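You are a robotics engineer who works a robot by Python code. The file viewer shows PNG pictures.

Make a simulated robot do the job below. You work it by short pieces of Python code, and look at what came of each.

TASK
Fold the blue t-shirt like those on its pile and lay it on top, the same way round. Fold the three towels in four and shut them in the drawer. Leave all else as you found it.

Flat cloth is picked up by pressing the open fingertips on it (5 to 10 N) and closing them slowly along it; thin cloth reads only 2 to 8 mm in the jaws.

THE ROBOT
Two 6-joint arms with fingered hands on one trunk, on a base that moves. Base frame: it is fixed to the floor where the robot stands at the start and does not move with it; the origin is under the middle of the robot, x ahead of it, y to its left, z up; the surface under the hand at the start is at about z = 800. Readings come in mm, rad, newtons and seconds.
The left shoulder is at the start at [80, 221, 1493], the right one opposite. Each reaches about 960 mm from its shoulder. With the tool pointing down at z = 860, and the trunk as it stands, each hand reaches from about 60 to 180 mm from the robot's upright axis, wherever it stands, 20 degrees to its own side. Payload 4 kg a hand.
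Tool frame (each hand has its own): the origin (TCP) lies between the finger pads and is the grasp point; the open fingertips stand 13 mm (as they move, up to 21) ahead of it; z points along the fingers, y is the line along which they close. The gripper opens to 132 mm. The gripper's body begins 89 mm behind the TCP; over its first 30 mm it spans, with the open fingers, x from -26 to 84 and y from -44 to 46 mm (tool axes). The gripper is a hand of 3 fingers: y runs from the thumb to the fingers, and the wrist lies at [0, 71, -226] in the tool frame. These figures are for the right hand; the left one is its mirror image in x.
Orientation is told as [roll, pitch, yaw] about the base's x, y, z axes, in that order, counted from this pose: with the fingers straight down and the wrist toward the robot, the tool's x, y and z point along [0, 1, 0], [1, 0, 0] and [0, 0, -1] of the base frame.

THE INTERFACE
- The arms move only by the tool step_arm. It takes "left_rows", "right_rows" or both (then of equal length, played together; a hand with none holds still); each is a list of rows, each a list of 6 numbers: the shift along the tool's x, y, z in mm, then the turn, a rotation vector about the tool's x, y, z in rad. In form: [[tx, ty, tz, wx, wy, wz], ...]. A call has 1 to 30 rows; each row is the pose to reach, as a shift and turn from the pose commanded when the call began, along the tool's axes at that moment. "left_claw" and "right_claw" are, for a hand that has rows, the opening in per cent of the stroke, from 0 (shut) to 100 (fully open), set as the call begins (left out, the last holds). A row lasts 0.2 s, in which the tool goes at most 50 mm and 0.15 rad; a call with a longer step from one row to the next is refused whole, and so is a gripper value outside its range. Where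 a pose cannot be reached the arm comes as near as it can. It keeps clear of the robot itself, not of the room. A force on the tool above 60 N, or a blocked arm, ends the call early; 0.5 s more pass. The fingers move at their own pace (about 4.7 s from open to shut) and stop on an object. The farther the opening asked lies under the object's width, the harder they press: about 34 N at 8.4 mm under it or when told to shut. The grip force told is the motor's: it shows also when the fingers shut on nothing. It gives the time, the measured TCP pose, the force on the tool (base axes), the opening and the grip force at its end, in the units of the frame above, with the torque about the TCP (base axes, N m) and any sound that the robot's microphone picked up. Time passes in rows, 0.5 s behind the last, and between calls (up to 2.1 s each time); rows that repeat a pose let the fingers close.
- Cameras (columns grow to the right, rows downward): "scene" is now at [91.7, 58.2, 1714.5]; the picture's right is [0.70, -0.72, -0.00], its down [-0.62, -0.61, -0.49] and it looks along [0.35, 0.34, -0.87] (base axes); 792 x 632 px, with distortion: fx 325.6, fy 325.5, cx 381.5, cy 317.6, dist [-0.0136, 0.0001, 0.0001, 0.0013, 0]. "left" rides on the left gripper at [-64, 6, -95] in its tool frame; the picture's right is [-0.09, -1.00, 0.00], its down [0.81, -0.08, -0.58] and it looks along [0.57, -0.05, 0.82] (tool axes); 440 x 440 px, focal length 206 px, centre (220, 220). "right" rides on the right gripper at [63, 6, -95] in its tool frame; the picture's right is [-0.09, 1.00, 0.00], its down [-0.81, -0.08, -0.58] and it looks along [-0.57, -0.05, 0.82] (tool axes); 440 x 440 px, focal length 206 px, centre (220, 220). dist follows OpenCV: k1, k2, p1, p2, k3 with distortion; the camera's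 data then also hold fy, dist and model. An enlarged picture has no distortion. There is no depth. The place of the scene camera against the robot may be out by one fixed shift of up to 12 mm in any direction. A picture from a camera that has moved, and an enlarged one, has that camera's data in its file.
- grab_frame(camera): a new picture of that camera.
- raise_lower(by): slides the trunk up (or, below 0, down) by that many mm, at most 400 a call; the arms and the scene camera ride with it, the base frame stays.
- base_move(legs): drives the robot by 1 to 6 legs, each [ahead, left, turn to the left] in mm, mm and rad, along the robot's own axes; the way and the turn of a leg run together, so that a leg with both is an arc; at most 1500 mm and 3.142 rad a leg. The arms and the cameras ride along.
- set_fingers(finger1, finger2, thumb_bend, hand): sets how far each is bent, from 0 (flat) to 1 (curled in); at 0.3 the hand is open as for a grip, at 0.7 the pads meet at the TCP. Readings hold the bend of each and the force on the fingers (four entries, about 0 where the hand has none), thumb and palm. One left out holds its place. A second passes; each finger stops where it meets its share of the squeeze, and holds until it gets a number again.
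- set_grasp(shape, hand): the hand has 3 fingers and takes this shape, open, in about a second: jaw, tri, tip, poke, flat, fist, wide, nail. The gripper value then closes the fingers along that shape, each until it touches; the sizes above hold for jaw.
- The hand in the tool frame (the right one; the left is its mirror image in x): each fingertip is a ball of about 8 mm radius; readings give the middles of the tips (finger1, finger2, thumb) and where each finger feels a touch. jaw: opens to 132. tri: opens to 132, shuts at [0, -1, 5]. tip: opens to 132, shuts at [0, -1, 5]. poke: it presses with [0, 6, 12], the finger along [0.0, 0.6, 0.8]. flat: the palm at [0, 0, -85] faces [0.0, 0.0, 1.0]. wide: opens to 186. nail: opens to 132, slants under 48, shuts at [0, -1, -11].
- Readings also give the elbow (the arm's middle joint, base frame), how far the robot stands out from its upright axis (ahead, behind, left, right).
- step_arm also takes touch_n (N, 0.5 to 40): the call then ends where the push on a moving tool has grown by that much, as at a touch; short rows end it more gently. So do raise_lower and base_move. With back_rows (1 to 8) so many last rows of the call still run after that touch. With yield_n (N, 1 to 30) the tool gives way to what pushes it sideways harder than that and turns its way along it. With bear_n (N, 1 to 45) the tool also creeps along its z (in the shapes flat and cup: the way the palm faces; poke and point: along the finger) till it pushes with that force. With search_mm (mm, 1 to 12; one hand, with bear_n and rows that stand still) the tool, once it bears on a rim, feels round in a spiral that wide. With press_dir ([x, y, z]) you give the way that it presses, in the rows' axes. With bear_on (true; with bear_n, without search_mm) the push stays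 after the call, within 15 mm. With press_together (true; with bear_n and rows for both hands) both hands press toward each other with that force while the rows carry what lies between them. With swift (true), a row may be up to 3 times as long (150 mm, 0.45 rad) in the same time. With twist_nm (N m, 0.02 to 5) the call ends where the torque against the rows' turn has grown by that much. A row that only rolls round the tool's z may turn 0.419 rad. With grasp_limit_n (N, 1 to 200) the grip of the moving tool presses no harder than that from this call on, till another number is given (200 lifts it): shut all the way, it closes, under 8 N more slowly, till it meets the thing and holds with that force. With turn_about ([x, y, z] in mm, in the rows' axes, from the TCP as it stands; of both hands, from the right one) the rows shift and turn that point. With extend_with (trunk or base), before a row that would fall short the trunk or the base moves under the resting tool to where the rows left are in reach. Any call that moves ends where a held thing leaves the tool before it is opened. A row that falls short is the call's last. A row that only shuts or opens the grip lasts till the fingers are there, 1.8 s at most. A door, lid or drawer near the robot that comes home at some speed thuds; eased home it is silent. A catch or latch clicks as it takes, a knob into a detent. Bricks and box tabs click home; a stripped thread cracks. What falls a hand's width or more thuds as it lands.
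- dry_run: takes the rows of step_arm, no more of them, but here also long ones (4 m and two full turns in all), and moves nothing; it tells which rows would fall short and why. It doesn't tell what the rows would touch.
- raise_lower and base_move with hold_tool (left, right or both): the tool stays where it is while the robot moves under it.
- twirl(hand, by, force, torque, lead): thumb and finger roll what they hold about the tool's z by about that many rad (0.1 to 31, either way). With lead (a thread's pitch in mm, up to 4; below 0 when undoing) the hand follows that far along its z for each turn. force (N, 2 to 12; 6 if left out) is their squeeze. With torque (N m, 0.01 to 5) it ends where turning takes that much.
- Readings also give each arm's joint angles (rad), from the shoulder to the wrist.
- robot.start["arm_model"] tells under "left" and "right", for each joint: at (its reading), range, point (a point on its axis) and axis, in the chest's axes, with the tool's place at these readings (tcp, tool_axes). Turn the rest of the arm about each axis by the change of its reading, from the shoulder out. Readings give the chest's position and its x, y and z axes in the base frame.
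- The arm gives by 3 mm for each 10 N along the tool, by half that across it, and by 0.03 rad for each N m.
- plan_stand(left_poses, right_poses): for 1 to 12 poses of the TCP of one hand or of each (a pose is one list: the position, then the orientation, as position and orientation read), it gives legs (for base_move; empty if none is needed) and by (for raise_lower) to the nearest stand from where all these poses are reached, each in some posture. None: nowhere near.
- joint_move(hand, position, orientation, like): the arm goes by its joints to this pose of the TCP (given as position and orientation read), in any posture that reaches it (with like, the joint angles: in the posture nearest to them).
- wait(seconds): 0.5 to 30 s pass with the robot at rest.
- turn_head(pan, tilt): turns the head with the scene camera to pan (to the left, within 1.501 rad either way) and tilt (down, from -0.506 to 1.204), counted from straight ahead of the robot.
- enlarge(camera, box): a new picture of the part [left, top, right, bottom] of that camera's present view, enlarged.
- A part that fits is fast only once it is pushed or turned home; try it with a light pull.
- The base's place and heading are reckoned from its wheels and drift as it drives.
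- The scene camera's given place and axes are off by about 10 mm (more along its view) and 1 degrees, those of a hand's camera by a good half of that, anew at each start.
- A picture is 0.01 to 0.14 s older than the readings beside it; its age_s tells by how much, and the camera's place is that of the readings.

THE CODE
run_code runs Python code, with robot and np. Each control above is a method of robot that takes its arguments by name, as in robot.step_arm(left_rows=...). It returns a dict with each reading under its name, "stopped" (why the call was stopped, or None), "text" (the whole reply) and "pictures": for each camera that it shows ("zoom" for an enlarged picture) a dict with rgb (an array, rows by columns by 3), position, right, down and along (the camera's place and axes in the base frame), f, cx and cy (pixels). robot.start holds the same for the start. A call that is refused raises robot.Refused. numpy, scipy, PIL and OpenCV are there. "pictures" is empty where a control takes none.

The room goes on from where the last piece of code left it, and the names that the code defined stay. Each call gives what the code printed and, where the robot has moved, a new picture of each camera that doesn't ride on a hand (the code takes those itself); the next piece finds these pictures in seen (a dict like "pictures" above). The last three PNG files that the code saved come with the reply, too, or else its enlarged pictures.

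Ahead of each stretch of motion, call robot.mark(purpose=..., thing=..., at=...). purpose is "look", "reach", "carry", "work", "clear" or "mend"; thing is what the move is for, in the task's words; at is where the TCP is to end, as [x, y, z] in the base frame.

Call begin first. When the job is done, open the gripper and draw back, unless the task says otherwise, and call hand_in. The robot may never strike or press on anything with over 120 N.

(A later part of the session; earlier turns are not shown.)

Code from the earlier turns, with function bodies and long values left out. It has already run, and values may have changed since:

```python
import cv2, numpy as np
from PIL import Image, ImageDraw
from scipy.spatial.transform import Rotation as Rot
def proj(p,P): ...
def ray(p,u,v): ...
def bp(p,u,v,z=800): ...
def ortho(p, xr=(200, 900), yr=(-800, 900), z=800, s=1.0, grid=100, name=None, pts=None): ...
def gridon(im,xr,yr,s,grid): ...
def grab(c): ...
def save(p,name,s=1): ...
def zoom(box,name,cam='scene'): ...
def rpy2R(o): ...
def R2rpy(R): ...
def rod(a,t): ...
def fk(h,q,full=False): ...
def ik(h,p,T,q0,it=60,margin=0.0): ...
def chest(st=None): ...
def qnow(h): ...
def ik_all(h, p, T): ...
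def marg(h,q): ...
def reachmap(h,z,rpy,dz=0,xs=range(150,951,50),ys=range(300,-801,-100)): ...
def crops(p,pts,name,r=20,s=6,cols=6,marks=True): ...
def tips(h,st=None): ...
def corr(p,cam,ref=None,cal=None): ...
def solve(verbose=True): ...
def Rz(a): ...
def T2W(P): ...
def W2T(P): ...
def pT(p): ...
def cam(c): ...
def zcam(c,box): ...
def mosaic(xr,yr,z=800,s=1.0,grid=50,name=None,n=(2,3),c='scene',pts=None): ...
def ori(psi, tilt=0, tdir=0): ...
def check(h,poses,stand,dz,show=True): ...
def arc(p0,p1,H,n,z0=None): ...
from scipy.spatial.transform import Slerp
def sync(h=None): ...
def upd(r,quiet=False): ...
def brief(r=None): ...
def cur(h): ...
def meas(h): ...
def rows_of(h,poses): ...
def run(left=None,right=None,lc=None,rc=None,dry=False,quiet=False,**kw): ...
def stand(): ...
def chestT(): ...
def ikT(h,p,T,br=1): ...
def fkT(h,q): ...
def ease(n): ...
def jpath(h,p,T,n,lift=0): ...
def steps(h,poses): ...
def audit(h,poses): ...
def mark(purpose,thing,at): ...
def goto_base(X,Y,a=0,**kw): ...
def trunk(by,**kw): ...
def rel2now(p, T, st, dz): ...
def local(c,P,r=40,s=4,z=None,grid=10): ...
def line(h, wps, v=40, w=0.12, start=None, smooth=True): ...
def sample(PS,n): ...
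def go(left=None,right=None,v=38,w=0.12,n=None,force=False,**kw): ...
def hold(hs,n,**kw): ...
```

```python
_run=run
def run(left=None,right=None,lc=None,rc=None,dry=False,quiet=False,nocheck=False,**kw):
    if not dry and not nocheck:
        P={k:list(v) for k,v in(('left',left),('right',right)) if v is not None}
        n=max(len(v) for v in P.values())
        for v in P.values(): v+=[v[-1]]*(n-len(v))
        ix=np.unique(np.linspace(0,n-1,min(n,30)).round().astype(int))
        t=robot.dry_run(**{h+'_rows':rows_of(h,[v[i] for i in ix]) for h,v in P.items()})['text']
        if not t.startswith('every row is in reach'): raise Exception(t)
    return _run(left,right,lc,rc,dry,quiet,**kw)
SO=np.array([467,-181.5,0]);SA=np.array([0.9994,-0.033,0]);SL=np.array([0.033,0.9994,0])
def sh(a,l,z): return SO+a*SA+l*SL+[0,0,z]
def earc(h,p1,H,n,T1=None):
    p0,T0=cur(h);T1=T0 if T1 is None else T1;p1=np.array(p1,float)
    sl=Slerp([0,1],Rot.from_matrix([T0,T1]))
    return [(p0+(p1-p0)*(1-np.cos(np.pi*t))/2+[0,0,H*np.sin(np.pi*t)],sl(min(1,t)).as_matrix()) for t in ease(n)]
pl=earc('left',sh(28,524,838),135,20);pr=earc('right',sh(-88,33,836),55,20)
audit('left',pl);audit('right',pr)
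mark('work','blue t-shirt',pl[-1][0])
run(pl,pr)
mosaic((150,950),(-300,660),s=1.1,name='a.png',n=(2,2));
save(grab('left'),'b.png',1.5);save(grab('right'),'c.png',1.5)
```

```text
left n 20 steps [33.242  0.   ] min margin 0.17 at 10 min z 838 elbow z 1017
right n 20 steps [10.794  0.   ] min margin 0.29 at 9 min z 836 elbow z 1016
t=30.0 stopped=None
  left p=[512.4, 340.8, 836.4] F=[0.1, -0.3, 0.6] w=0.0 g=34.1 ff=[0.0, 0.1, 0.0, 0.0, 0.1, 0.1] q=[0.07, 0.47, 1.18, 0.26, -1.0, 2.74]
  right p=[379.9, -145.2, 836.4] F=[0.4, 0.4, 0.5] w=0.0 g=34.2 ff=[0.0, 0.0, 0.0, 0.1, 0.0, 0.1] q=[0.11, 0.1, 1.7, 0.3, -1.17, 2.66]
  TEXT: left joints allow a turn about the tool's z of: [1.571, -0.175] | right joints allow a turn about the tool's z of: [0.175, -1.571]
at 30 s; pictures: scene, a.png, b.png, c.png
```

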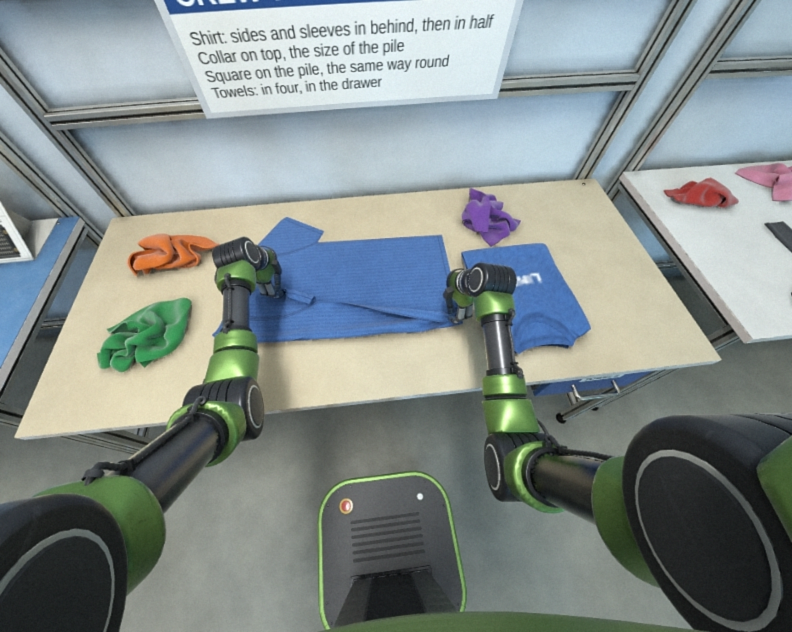

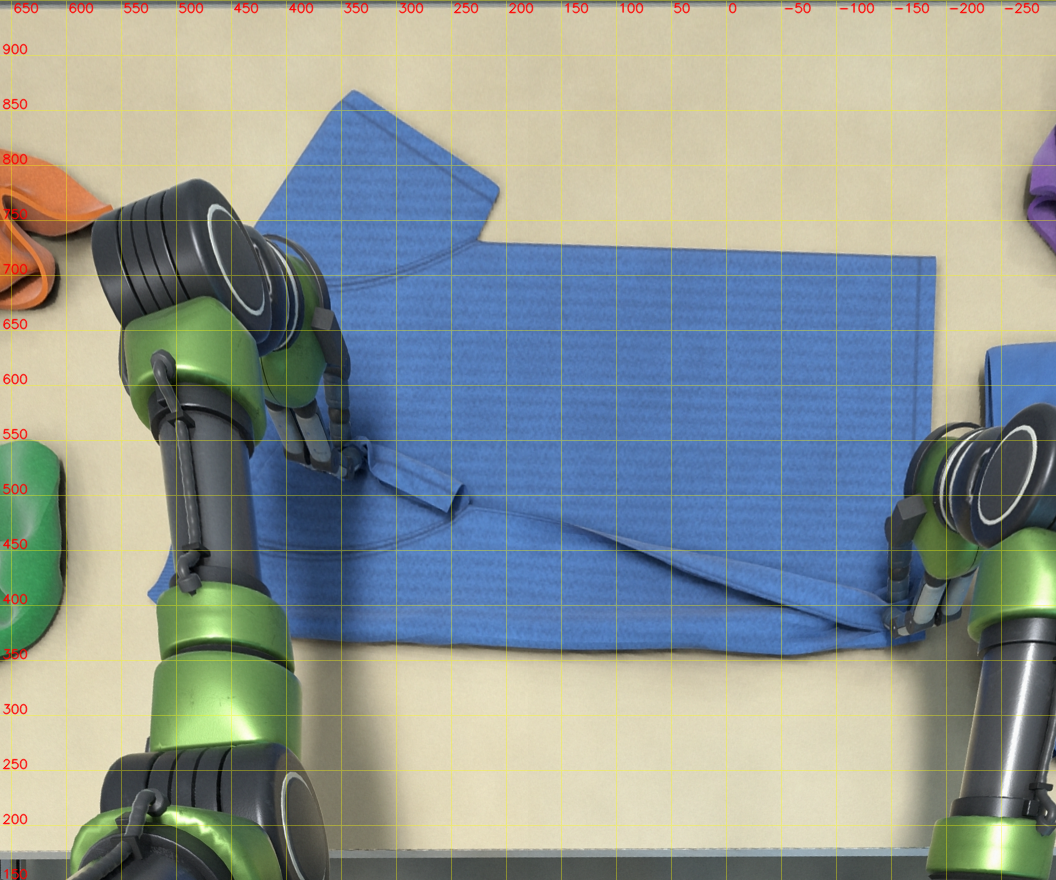

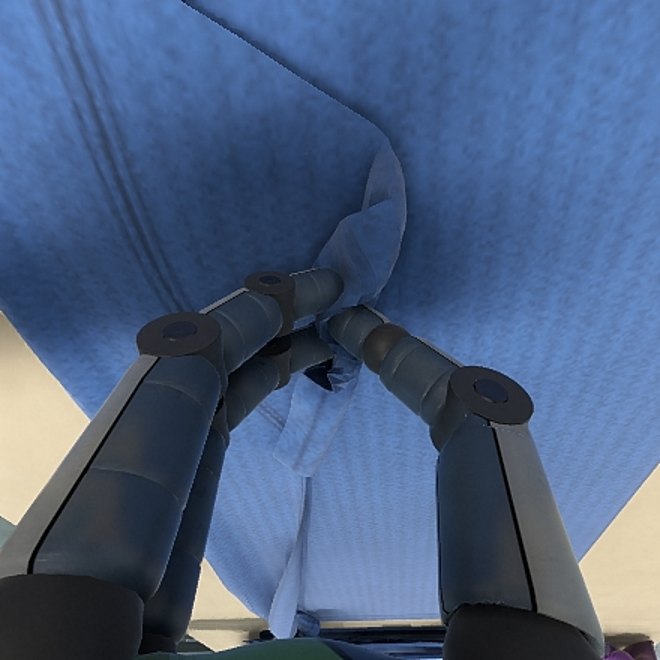

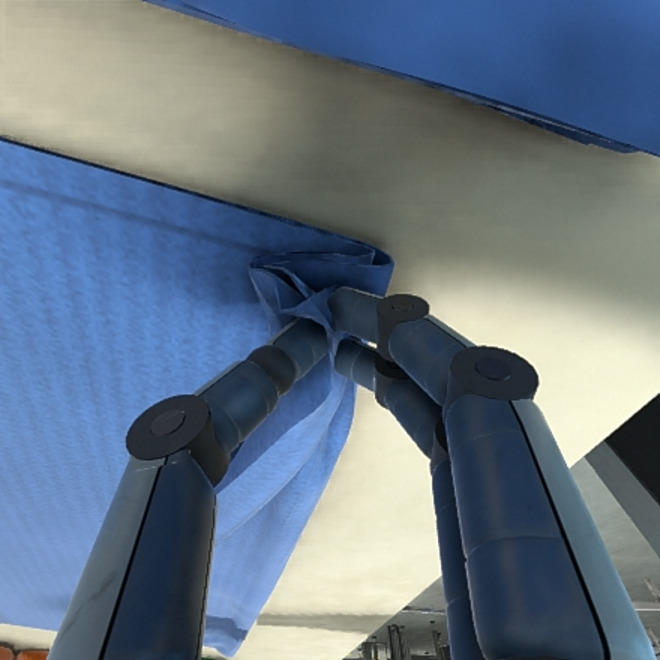

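```python
def mm(h,poses,st,dz):
    Q=check(h,poses,st,dz,False)
    return min(-9 if q is None else min(marg(h,q),q[2]-0.3) for q in Q),min(9 if q is None else q[1] for q in Q)
for t in (45,60,75):
  for dz in (0,-50,-100,-150):
    s=''
    for X in (-100,-50,0,50,100):
        pl=[(sh(28,524,838),ori(165)),(sh(-150,524,975),ori(165)),(sh(-60,524,945),ori(165,t*0.35,180)),(sh(0,524,875),ori(165,t*0.8,180)),(sh(20,524,828),ori(165,t,180))]
        pr=[(sh(-88,33,838),ori(-160)),(sh(-150,33,865),ori(-160)),(sh(-125,33,860),ori(-160,t*0.35,180)),(sh(-105,33,845),ori(-160,t*0.8,180)),(sh(-95,33,828),ori(-160,t,180))]
        a=mm('left',pl,(X,100),dz);b=mm('right',pr,(X,100),dz)
        s+=' | %d: %5.2f %5.2f j2 %5.2f'%(X,a[0],b[0],min(a[1],b[1]))
    print(t,dz,s)
check('left',pl,(0,100),-100);check('right',pr,(0,100),-100);
```

```text
45 0  | -100: -9.00  0.26 j2 -0.27 | -50: -9.00  0.25 j2 -0.40 | 0:  0.16  0.25 j2 -0.53 | 50:  0.15  0.26 j2 -0.66 | 100:  0.10  0.28 j2 -0.80
45 -50  | -100: -9.00  0.22 j2 -0.27 | -50:  0.09  0.21 j2 -0.41 | 0:  0.10  0.22 j2 -0.55 | 50:  0.02  0.23 j2 -0.69 | 100: -0.05  0.25 j2 -0.83
45 -100  | -100: -9.00  0.18 j2 -0.26 | -50:  0.10  0.18 j2 -0.40 | 0: -0.01  0.15 j2 -0.54 | 50: -0.11  0.13 j2 -0.70 | 100: -0.18  0.11 j2 -0.85
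45 -150  | -100:  0.10  0.11 j2 -0.21 | -50:  0.02  0.05 j2 -0.36 | 0: -0.11  0.01 j2 -0.51 | 50: -0.22 -0.01 j2 -0.68 | 100: -0.31 -0.04 j2 -0.85
60 0  | -100: -9.00 -9.00 j2 -0.27 | -50: -9.00  0.23 j2 -0.40 | 0: -9.00  0.22 j2 -0.53 | 50: -9.00  0.22 j2 -0.66 | 100:  0.10  0.22 j2 -0.80
60 -50  | -100: -9.00  0.16 j2 -0.27 | -50: -9.00  0.19 j2 -0.41 | 0: -9.00  0.18 j2 -0.55 | 50:  0.02  0.15 j2 -0.69 | 100: -0.05  0.13 j2 -0.83
60 -100  | -100: -9.00  0.17 j2 -0.26 | -50: -9.00  0.11 j2 -0.40 | 0: -0.01  0.04 j2 -0.54 | 50: -0.11  0.00 j2 -0.70 | 100: -0.18 -0.02 j2 -0.85
60 -150  | -100: -9.00  0.03 j2 -0.21 | -50: -9.00 -0.04 j2 -0.36 | 0: -0.11 -0.10 j2 -0.51 | 50: -0.22 -0.14 j2 -0.68 | 100: -0.31 -0.16 j2 -0.85
75 0  | -100: -9.00 -9.00 j2 -0.27 | -50: -9.00 -9.00 j2 -0.40 | 0: -9.00 -9.00 j2 -0.53 | 50: -9.00  0.20 j2 -0.66 | 100: -9.00  0.19 j2 -0.80
75 -50  | -100: -9.00 -9.00 j2 -0.27 | -50: -9.00 -9.00 j2 -0.41 | 0: -9.00  0.13 j2 -0.55 | 50: -9.00  0.09 j2 -0.69 | 100: -9.00  0.04 j2 -0.83
75 -100  | -100: -9.00 -9.00 j2 -0.26 | -50: -9.00  0.04 j2 -0.40 | 0: -9.00 -0.02 j2 -0.54 | 50: -9.00 -0.08 j2 -0.70 | 100: -0.18 -0.12 j2 -0.85
75 -150  | -100: -9.00 -0.03 j2 -0.21 | -50: -9.00 -0.11 j2 -0.36 | 0: -9.00 -0.17 j2 -0.51 | 50: -0.22 -0.23 j2 -0.68 | 100: -0.31 -0.27 j2 -0.85
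left [512. 341. 838.] [ 0.11 -0.02  1.84  0.26 -1.17  2.75] m 0.26 elbow [ 105.  322. 1017.] wrist [ 444.  360. 1064.]
left [334. 347. 975.] [ 0.24 -0.38  2.58  0.32 -1.57  2.74] m -0.01 elbow [ -24.  294. 1030.] wrist [ 266.  366. 1201.]
left [424. 344. 945.] [ 0.11  0.11  2.02  0.21 -1.93  2.9 ] m 0.08 elbow [ 156.  328. 1025.] wrist [ 463.  363. 1177.]
left [484. 342. 875.] [ 0.07  0.56  0.98  0.15 -1.91  2.92] m 0.08 elbow [ 306.  336. 1095.] wrist [ 645.  361. 1047.]
left [504. 342. 828.] out of reach
right [ 380. -146.  838.] [ 0.19 -0.37  2.15  0.36 -1.18  2.56] m 0.41 elbow [ -22. -103. 1029.] wrist [ 314. -169. 1063.]
right [ 318. -144.  865.] [ 0.25 -0.54  2.34  0.39 -1.22  2.52] m 0.23 elbow [ -80.  -83. 1051.] wrist [ 252. -167. 1090.]
right [ 343. -144.  860.] [ 0.15 -0.17  2.07  0.25 -1.72  2.76] m 0.24 elbow [  51. -119. 1016.] wrist [ 383. -168. 1092.]
right [ 363. -145.  845.] [ 0.1   0.19  1.45  0.2  -2.03  2.86] m -0.02 elbow [ 183. -134. 1031.] wrist [ 525. -169. 1015.]
right [ 373. -145.  828.] [ 0.09  0.37  0.99  0.18 -2.01  2.87] m -0.01 elbow [ 248. -139. 1057.] wrist [ 574. -169.  950.]
at 30 s; pictures: none, as the robot has not moved
```

```python
from scipy.interpolate import CubicSpline, PchipInterpolator
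from scipy.spatial.transform import RotationSpline
def spl(h,wps,n,ts=None):
    P=[cur(h)]+[(np.array(p,float),T) for p,T in wps]
    ts=np.linspace(0,1,len(P)) if ts is None else np.array(ts,float)/ts[-1]
    cs=PchipInterpolator(ts,[p for p,T in P])
    T0=P[0][1];rs=Slerp(ts,Rot.from_matrix([T for p,T in P]))
    return [(cs(t),rs(min(t,1)).as_matrix()) for t in ease(n)]
pl=spl('left',[(sh(-30,524,930),ori(165)),(sh(-110,524,975),ori(165)),(sh(-158,524,978),ori(165)),(sh(-110,524,970),ori(165,10,180)),(sh(-65,524,945),ori(165,20,180))],18)
pr=spl('right',[(sh(-105,33,858),ori(-160)),(sh(-135,33,872),ori(-160)),(sh(-165,33,868),ori(-160)),(sh(-150,33,868),ori(-160,10,180)),(sh(-135,33,864),ori(-160,20,180))],18)
audit('left',pl);audit('right',pr)
mark('mend','blue t-shirt',pl[-1][0])
run(pl,pr)
goto_base(10,100,0,hold_tool='both')
mosaic((150,950),(-300,660),s=1.1,name='a.png',n=(2,2));
save(grab('left'),'b.png',1.5);save(grab('right'),'c.png',1.5)
```

```text
left n 18 steps [32.001  0.057] min margin 0.13 at 16 min z 858 elbow z 1024
right n 18 steps [13.427  0.057] min margin 0.22 at 17 min z 841 elbow z 1016
t=34.2 stopped=None
  left p=[419.2, 344.2, 943.9] F=[-0.2, -0.6, -0.2] w=0.0 g=34.2 ff=[0.0, 0.0, 0.0, 0.1, 0.0, 0.0] q=[0.08, 0.48, 1.51, 0.2, -1.67, 2.88]
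  right p=[332.3, -143.7, 864.0] F=[-0.1, 0.1, 0.2] w=0.0 g=34.2 ff=[0.0, 0.0, 0.0, 0.1, 0.1, 0.0] q=[0.1, 0.2, 1.68, 0.25, -1.58, 2.77]
  TEXT: left joints allow a turn about the tool's z of: [1.047, 0.0] | right joints allow a turn about the tool's z of: [0.175, -1.047]
t=38.8 stopped=None
  left p=[421.6, 345.1, 943.9] F=[0.2, -0.2, -0.4] w=0.0 g=33.9 ff=[0.0, 0.0, 0.0, 0.1, 0.0, 0.1] q=[0.13, 0.01, 2.16, 0.22, -1.86, 2.88]
  right p=[335.3, -143.2, 864.0] F=[-0.5, 0.1, 0.2] w=0.0 g=34.0 ff=[0.0, 0.0, 0.0, 0.1, 0.1, 0.1] q=[0.17, -0.3, 2.2, 0.27, -1.62, 2.7]
  stand [ 12.806 101.195  -0.002]
at 39 s; pictures: scene, a.png, b.png, c.png
```

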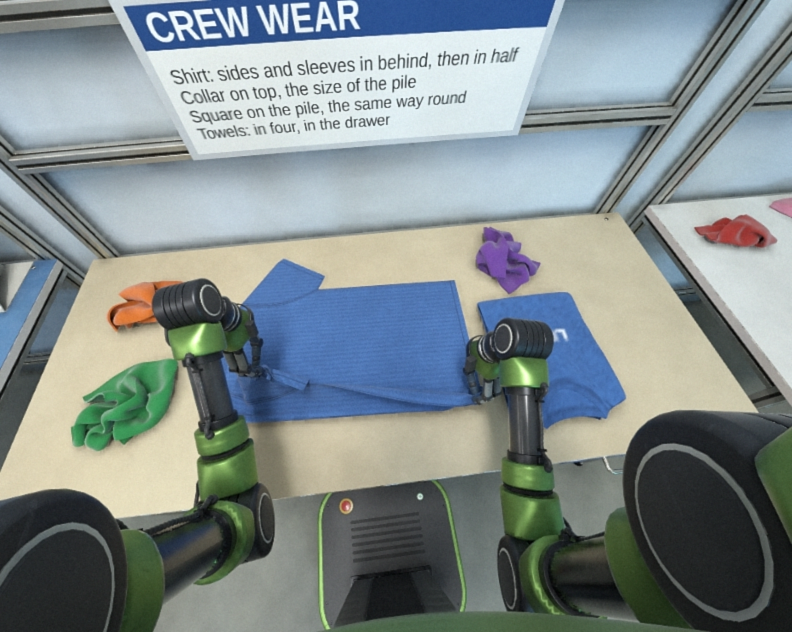

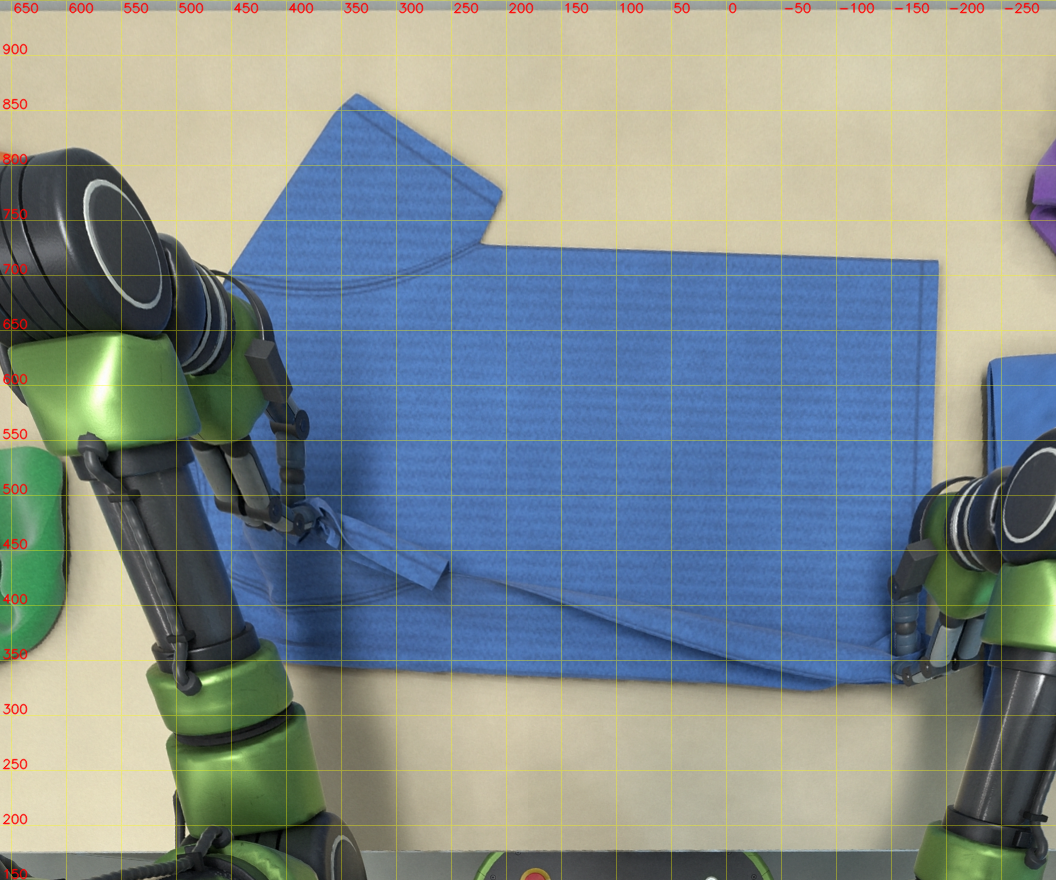

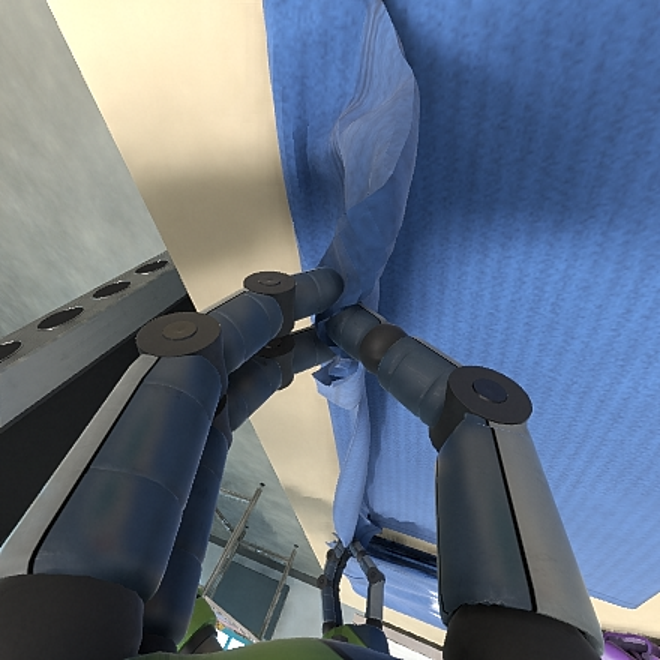

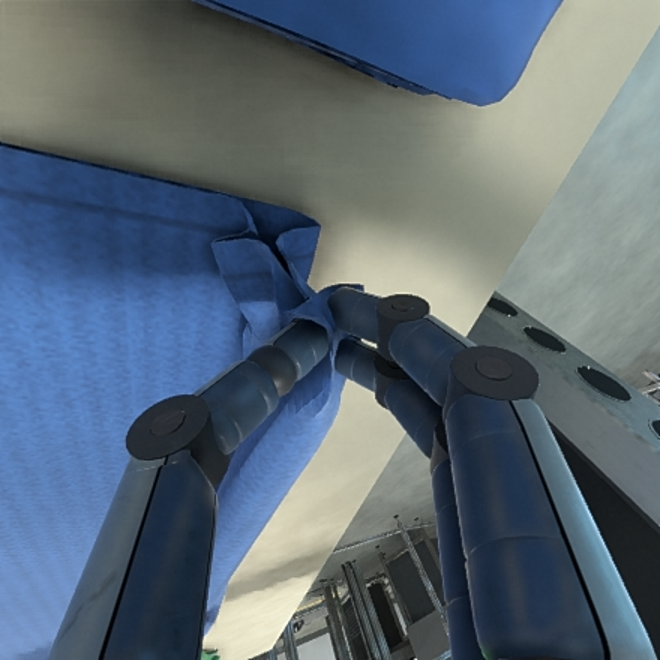

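```python
SO=np.array([463,-183,0])
pl=spl('left',[(sh(-22,526,895),ori(165,42,180)),(sh(2,526,847),ori(165,62,180))],10)
pr=spl('right',[(sh(-118,35,857),ori(-160,42,180)),(sh(-108,35,846),ori(-160,62,180))],10)
audit('left',pl);audit('right',pr)
mark('work','blue t-shirt',pl[-1][0])
run(pl,pr)
mosaic((150,950),(-300,660),s=1.1,name='a.png',n=(2,2));
save(grab('left'),'b.png',1.5);save(grab('right'),'c.png',1.5)
```

```text
left n 10 steps [14.056  0.092] min margin 0.07 at 4 min z 847 elbow z 1021
right n 10 steps [3.38  0.094] min margin -0.05 at 9 min z 846 elbow z 1016
Traceback (most recent call last):
  File "code19", line 7, in <module>
    run(pl,pr)
    ~~~^^^^^^^
  File "code16", line 10, in run
    if not t.startswith('every row is in reach'): raise Exception(t)
                                                  ^^^^^^^^^^^^^^^^^^
Exception: right hand would fall short: row 9, 10 (row 9: joint 5 at its end (1 is at the shoulder); short by 2.0 mm and 0.087 rad; the last pose is in reach with the trunk moved by 50.0 mm; with extend_with the robot looks for a place from which the rows are in reach)
left fingertips at the last pose, as now bent (base frame): [[434.0, 409.0, 843.0], [436.0, 386.0, 849.0], [440.0, 396.0, 839.0]]
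right fingertips at the last pose, as now bent (base frame): [[367.0, -116.0, 847.0], [360.0, -93.0, 853.0], [370.0, -98.0, 838.0]]
at 39 s; pictures: scene
```

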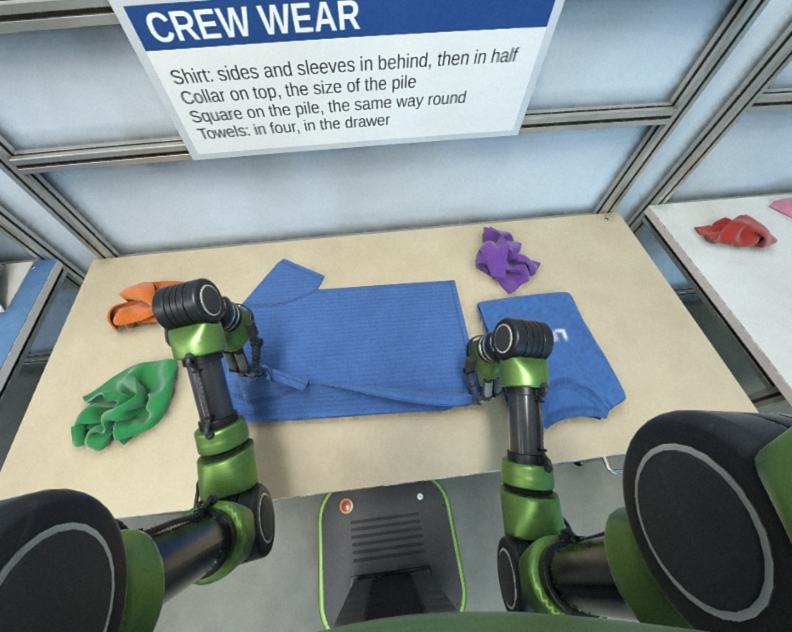

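```python
pr=spl('right',[(sh(-118,35,855),ori(-160,37,180)),(sh(-108,35,842),ori(-160,52,180))],10)
audit('left',pl);audit('right',pr)
run(pl,pr)
mosaic((150,950),(-300,660),s=1.1,name='a.png',n=(2,2));
save(grab('left'),'b.png',1.5);save(grab('right'),'c.png',1.5)
```

```text
left n 10 steps [14.056  0.092] min margin 0.07 at 4 min z 847 elbow z 1021
right n 10 steps [3.73  0.073] min margin 0.04 at 9 min z 842 elbow z 1016
t=41.6 stopped=None
  left p=[482.5, 342.3, 846.9] F=[0.1, 0.4, -0.6] w=0.0 g=34.5 ff=[0.1, 0.0, 0.0, 0.0, 0.1, 0.0] q=[0.08, 0.52, 0.95, 0.15, -1.87, 2.92]
  right p=[356.1, -144.1, 842.3] F=[-0.5, 0.7, 0.4] w=0.0 g=34.0 ff=[0.0, 0.0, 0.0, 0.0, 0.1, 0.0] q=[0.11, 0.06, 1.66, 0.21, -1.97, 2.83]
  TEXT: left joints allow a turn about the tool's z of: [0.873, 0.0] | right joints allow a turn about the tool's z of: [0.175, -0.175]
at 42 s; pictures: scene, a.png, b.png, c.png
```

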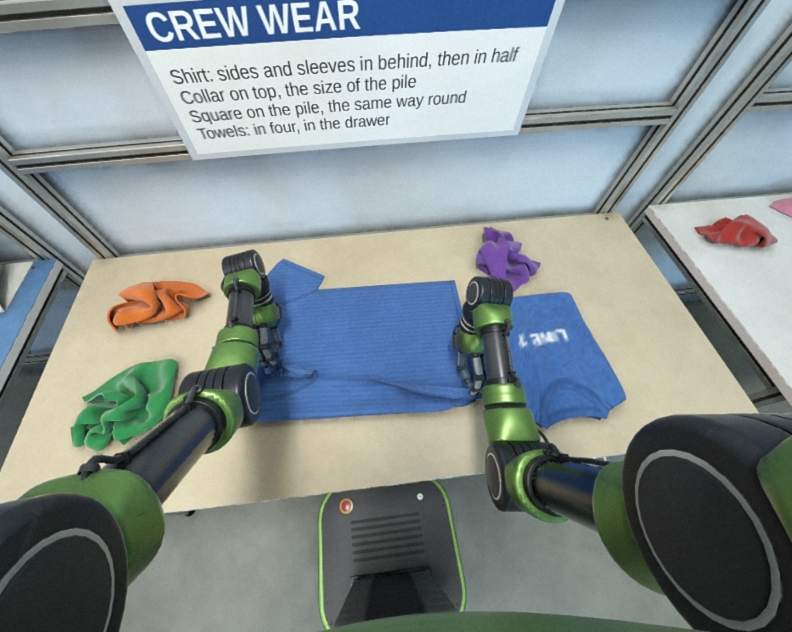

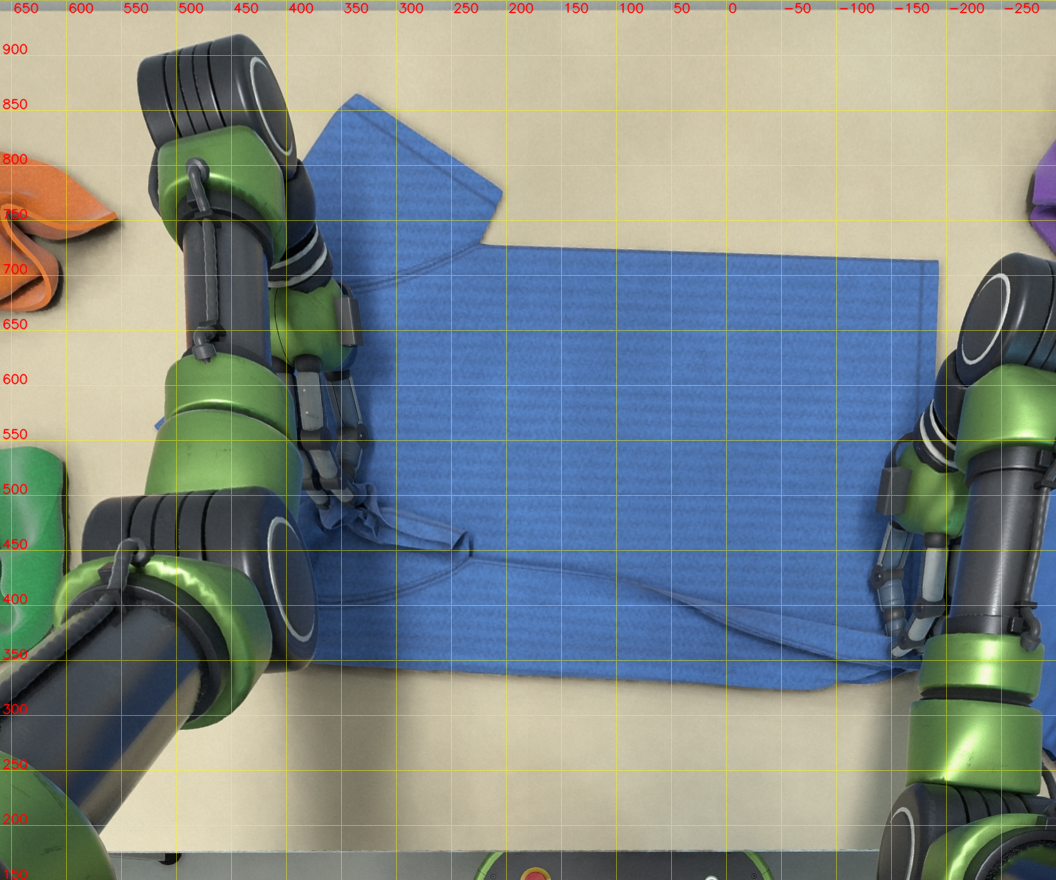

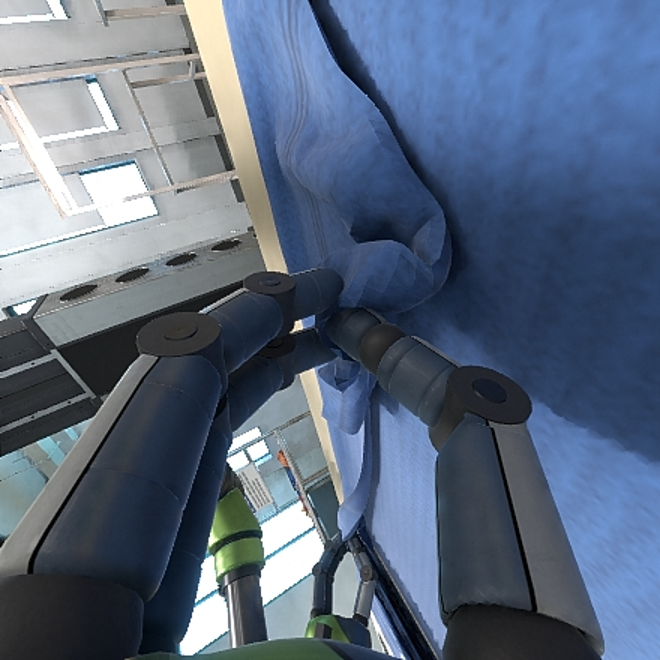

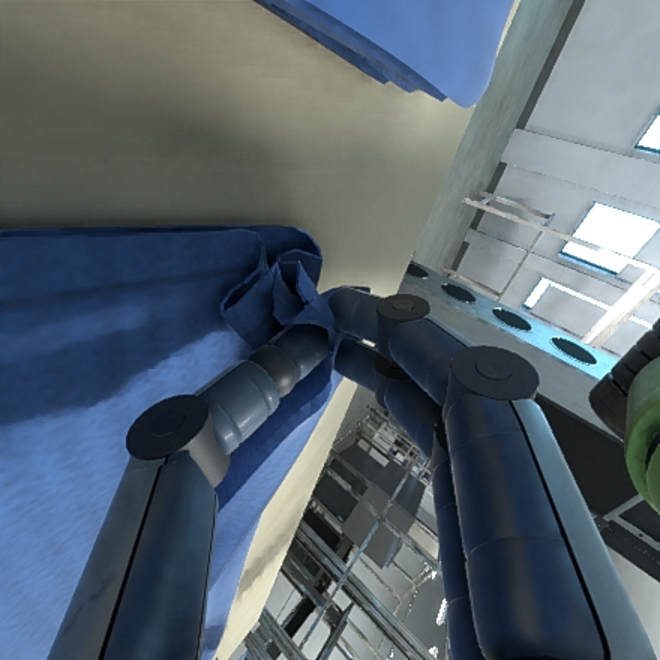

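```python
go([(sh(18,526,842),ori(165,60,180))],[(sh(-100,35,838),ori(-160,52,180))],n=3,quiet=True)
pl=spl('left',[(sh(30,526,841),ori(165,56,180)),(sh(70,526,834),ori(165,42,180)),(sh(115,526,834),ori(165,28,180)),(sh(150,526,880),ori(165,10,180))],14)
pr=spl('right',[(sh(-90,35,837),ori(-160,50,180)),(sh(-55,35,833),ori(-160,40,180)),(sh(-15,35,834),ori(-160,28,180)),(sh(30,35,880),ori(-160,10,180))],14)
audit('left',pl);audit('right',pr)
mark('clear','blue t-shirt',pl[-1][0])
run(pl,pr,lc=24,rc=24)
mosaic((150,950),(-300,660),s=1.1,name='a.png',n=(2,2));
save(grab('left'),'b.png',1.5);save(grab('right'),'c.png',1.5)
```

```text
left n 3 steps [6.705 0.014] min margin 0.10 at 0 min z 842 elbow z 1094
right n 3 steps [3.578 0.   ] min margin 0.04 at 0 min z 838 elbow z 1021
left n 14 steps [16.265  0.094] min margin 0.10 at 0 min z 834 elbow z 1059
right n 14 steps [17.719  0.094] min margin 0.06 at 0 min z 833 elbow z 1019
t=46.3 stopped=None
  left p=[630.5, 337.1, 879.9] F=[0.1, -0.3, 0.0] w=32.3 g=0.0 ff=[0.1, 0.0, 0.1, 0.1, 0.1, 0.1] q=[0.07, 0.37, 1.48, 0.21, -1.36, 2.84]
  right p=[494.8, -149.3, 880.3] F=[0.2, 0.2, -0.2] w=33.0 g=0.1 ff=[0.1, 0.0, 0.0, 0.0, 0.0, 0.0] q=[0.13, 0.03, 1.93, 0.28, -1.5, 2.72]
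  TEXT: left joints allow a turn about the tool's z of: [1.571, -0.175] | right joints allow a turn about the tool's z of: [0.175, -1.047]
at 46 s; pictures: scene, a.png, b.png, c.png
```

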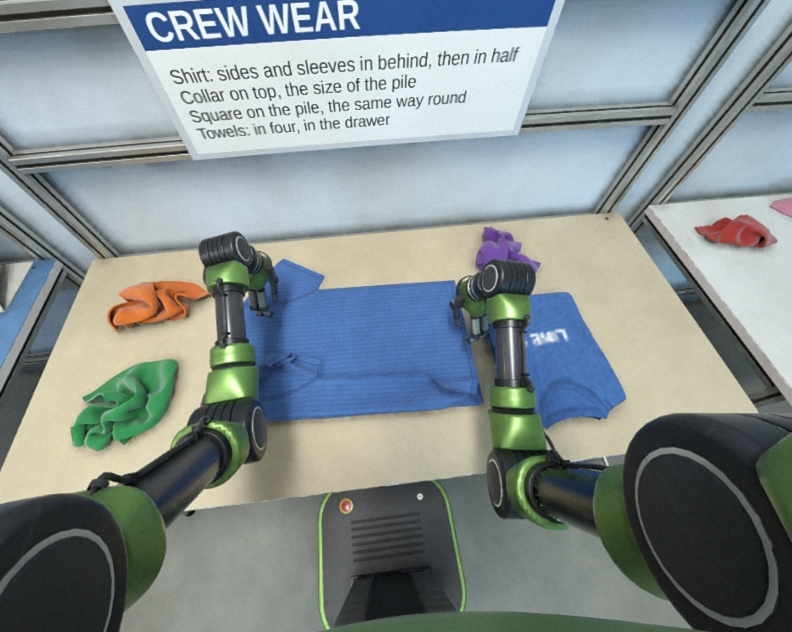

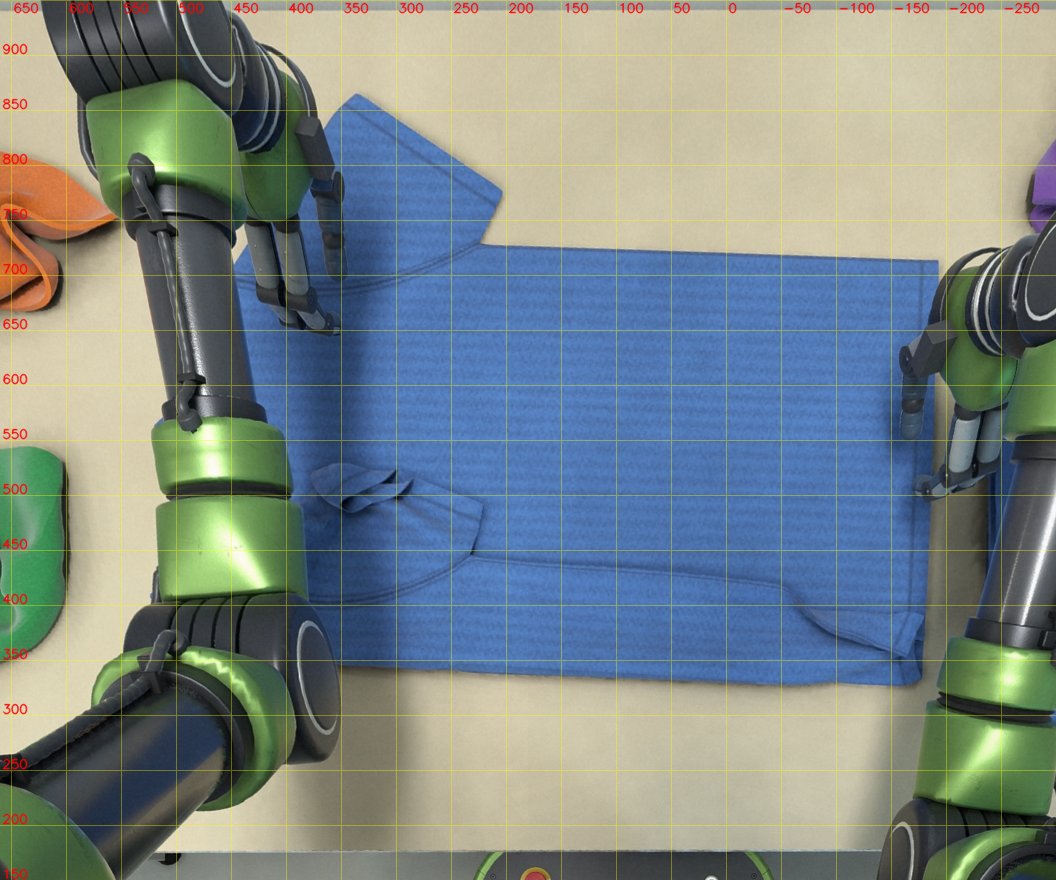

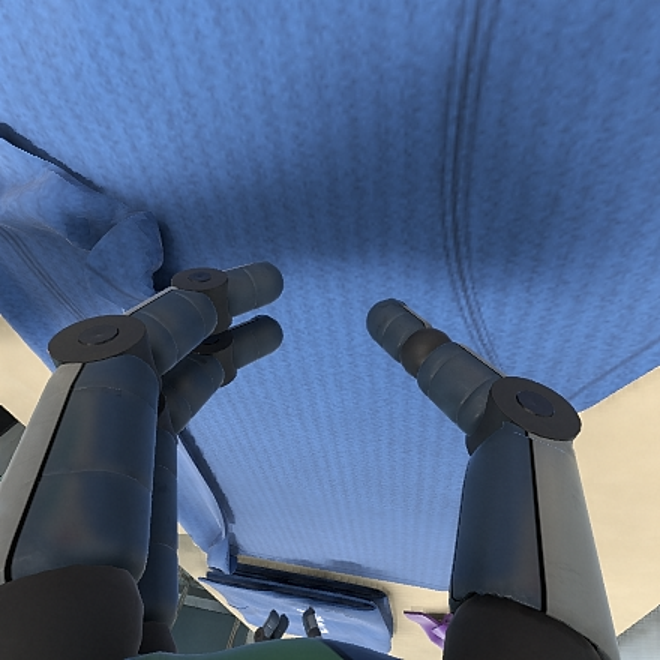

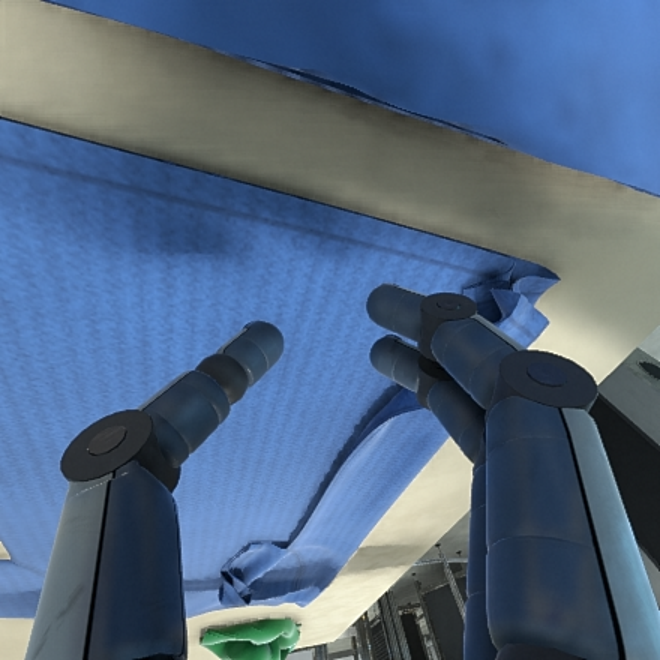

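```python
im=np.hstack([local('scene',[500,330,812],r=80,s=4),local('scene',[380,-120,812],r=80,s=4)]);Image.fromarray(im).save('a.png')
save(zcam('right',[290,150,400,260]),'b.png',1.5);save(zcam('right',[130,340,230,420]),'c.png',1.5)
```

```text
at 46 s; pictures: a.png, b.png, c.png
```

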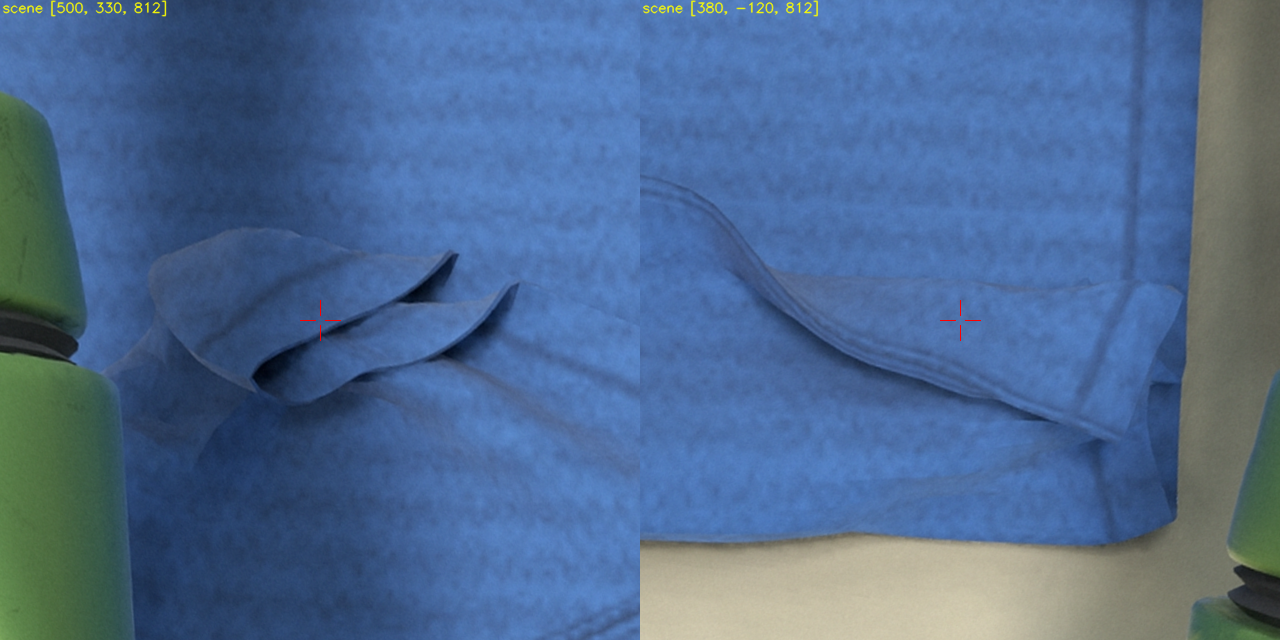

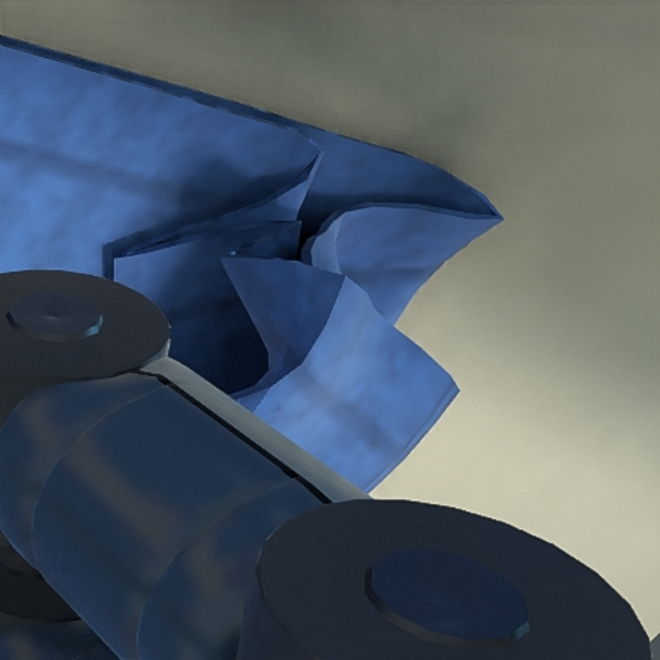

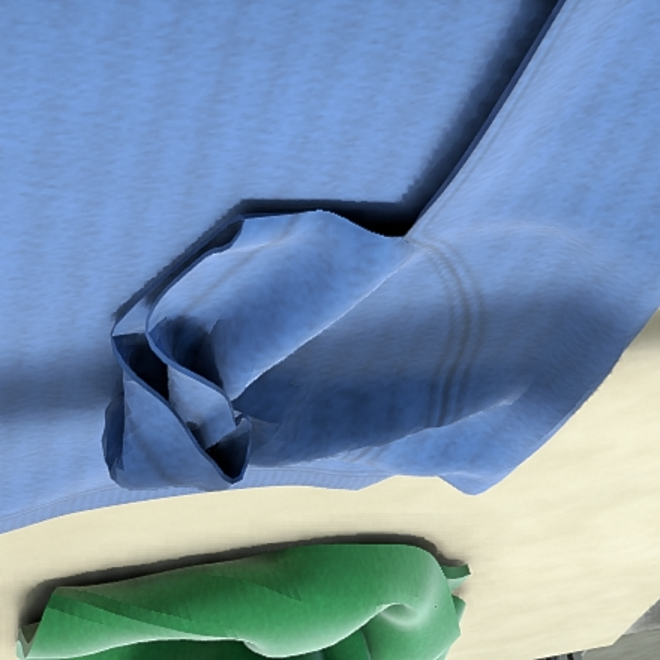

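```python
pl=spl('left',[([520,338,885],ori(165)),([455,338,862],ori(165)),([448,338,830],ori(165))],10)
pr=spl('right',[([400,-140,885],ori(-165)),([330,-138,862],ori(-165)),([323,-138,831],ori(-165))],10)
mark('mend','blue t-shirt',[620,338,850])
audit('left',pl);audit('right',pr)
run(pl,pr,lc=3,rc=3)
pl=spl('left',[([490,338,827],ori(165)),([545,338,825],ori(165)),([600,338,825],ori(165)),([650,338,865],ori(165))],14)
pr=spl('right',[([360,-138,828],ori(-165)),([405,-138,825],ori(-165)),([450,-138,825],ori(-165)),([500,-140,865],ori(-165))],14)
run(pl,pr)
mosaic((150,950),(-300,660),s=1.1,name='a.png',n=(2,2));
save(grab('left'),'b.png',1.5);save(grab('right'),'c.png',1.5)
```

```text
left n 10 steps [32.717  0.055] min margin 0.18 at 0 min z 830 elbow z 1017
right n 10 steps [32.963  0.061] min margin 0.23 at 5 min z 831 elbow z 1016
t=49.4 stopped=None
  left p=[448.0, 338.1, 829.7] F=[0.0, -0.2, 0.4] w=4.5 g=0.0 ff=[0.1, 0.1, 0.1, 0.0, 0.0, 0.0] q=[0.13, -0.24, 2.03, 0.27, -1.14, 2.73]
  right p=[323.0, -137.7, 830.7] F=[0.2, -0.3, 0.3] w=3.5 g=0.0 ff=[0.1, 0.1, 0.0, 0.0, 0.1, 0.1] q=[0.21, -0.58, 2.26, 0.35, -1.06, 2.59]
  TEXT: left joints allow a turn about the tool's z of: [1.396, -0.175] | right joints allow a turn about the tool's z of: [0.175, 0.0]
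t=52.8 stopped=None
  left p=[651.3, 337.8, 864.5] F=[-0.2, -0.1, -0.4] w=4.5 g=0.1 ff=[0.1, 0.0, 0.1, 0.0, 0.0, 0.1] q=[0.08, 0.31, 1.51, 0.23, -1.15, 2.79]
  right p=[501.0, -140.0, 864.5] F=[0.3, -0.1, -0.1] w=3.5 g=0.1 ff=[0.0, 0.0, 0.0, 0.0, 0.1, 0.0] q=[0.11, -0.08, 1.98, 0.25, -1.24, 2.77]
  TEXT: left joints allow a turn about the tool's z of: [1.745, -0.175] | right joints allow a turn about the tool's z of: [0.175, -1.396]
at 53 s; pictures: scene, a.png, b.png, c.png
```

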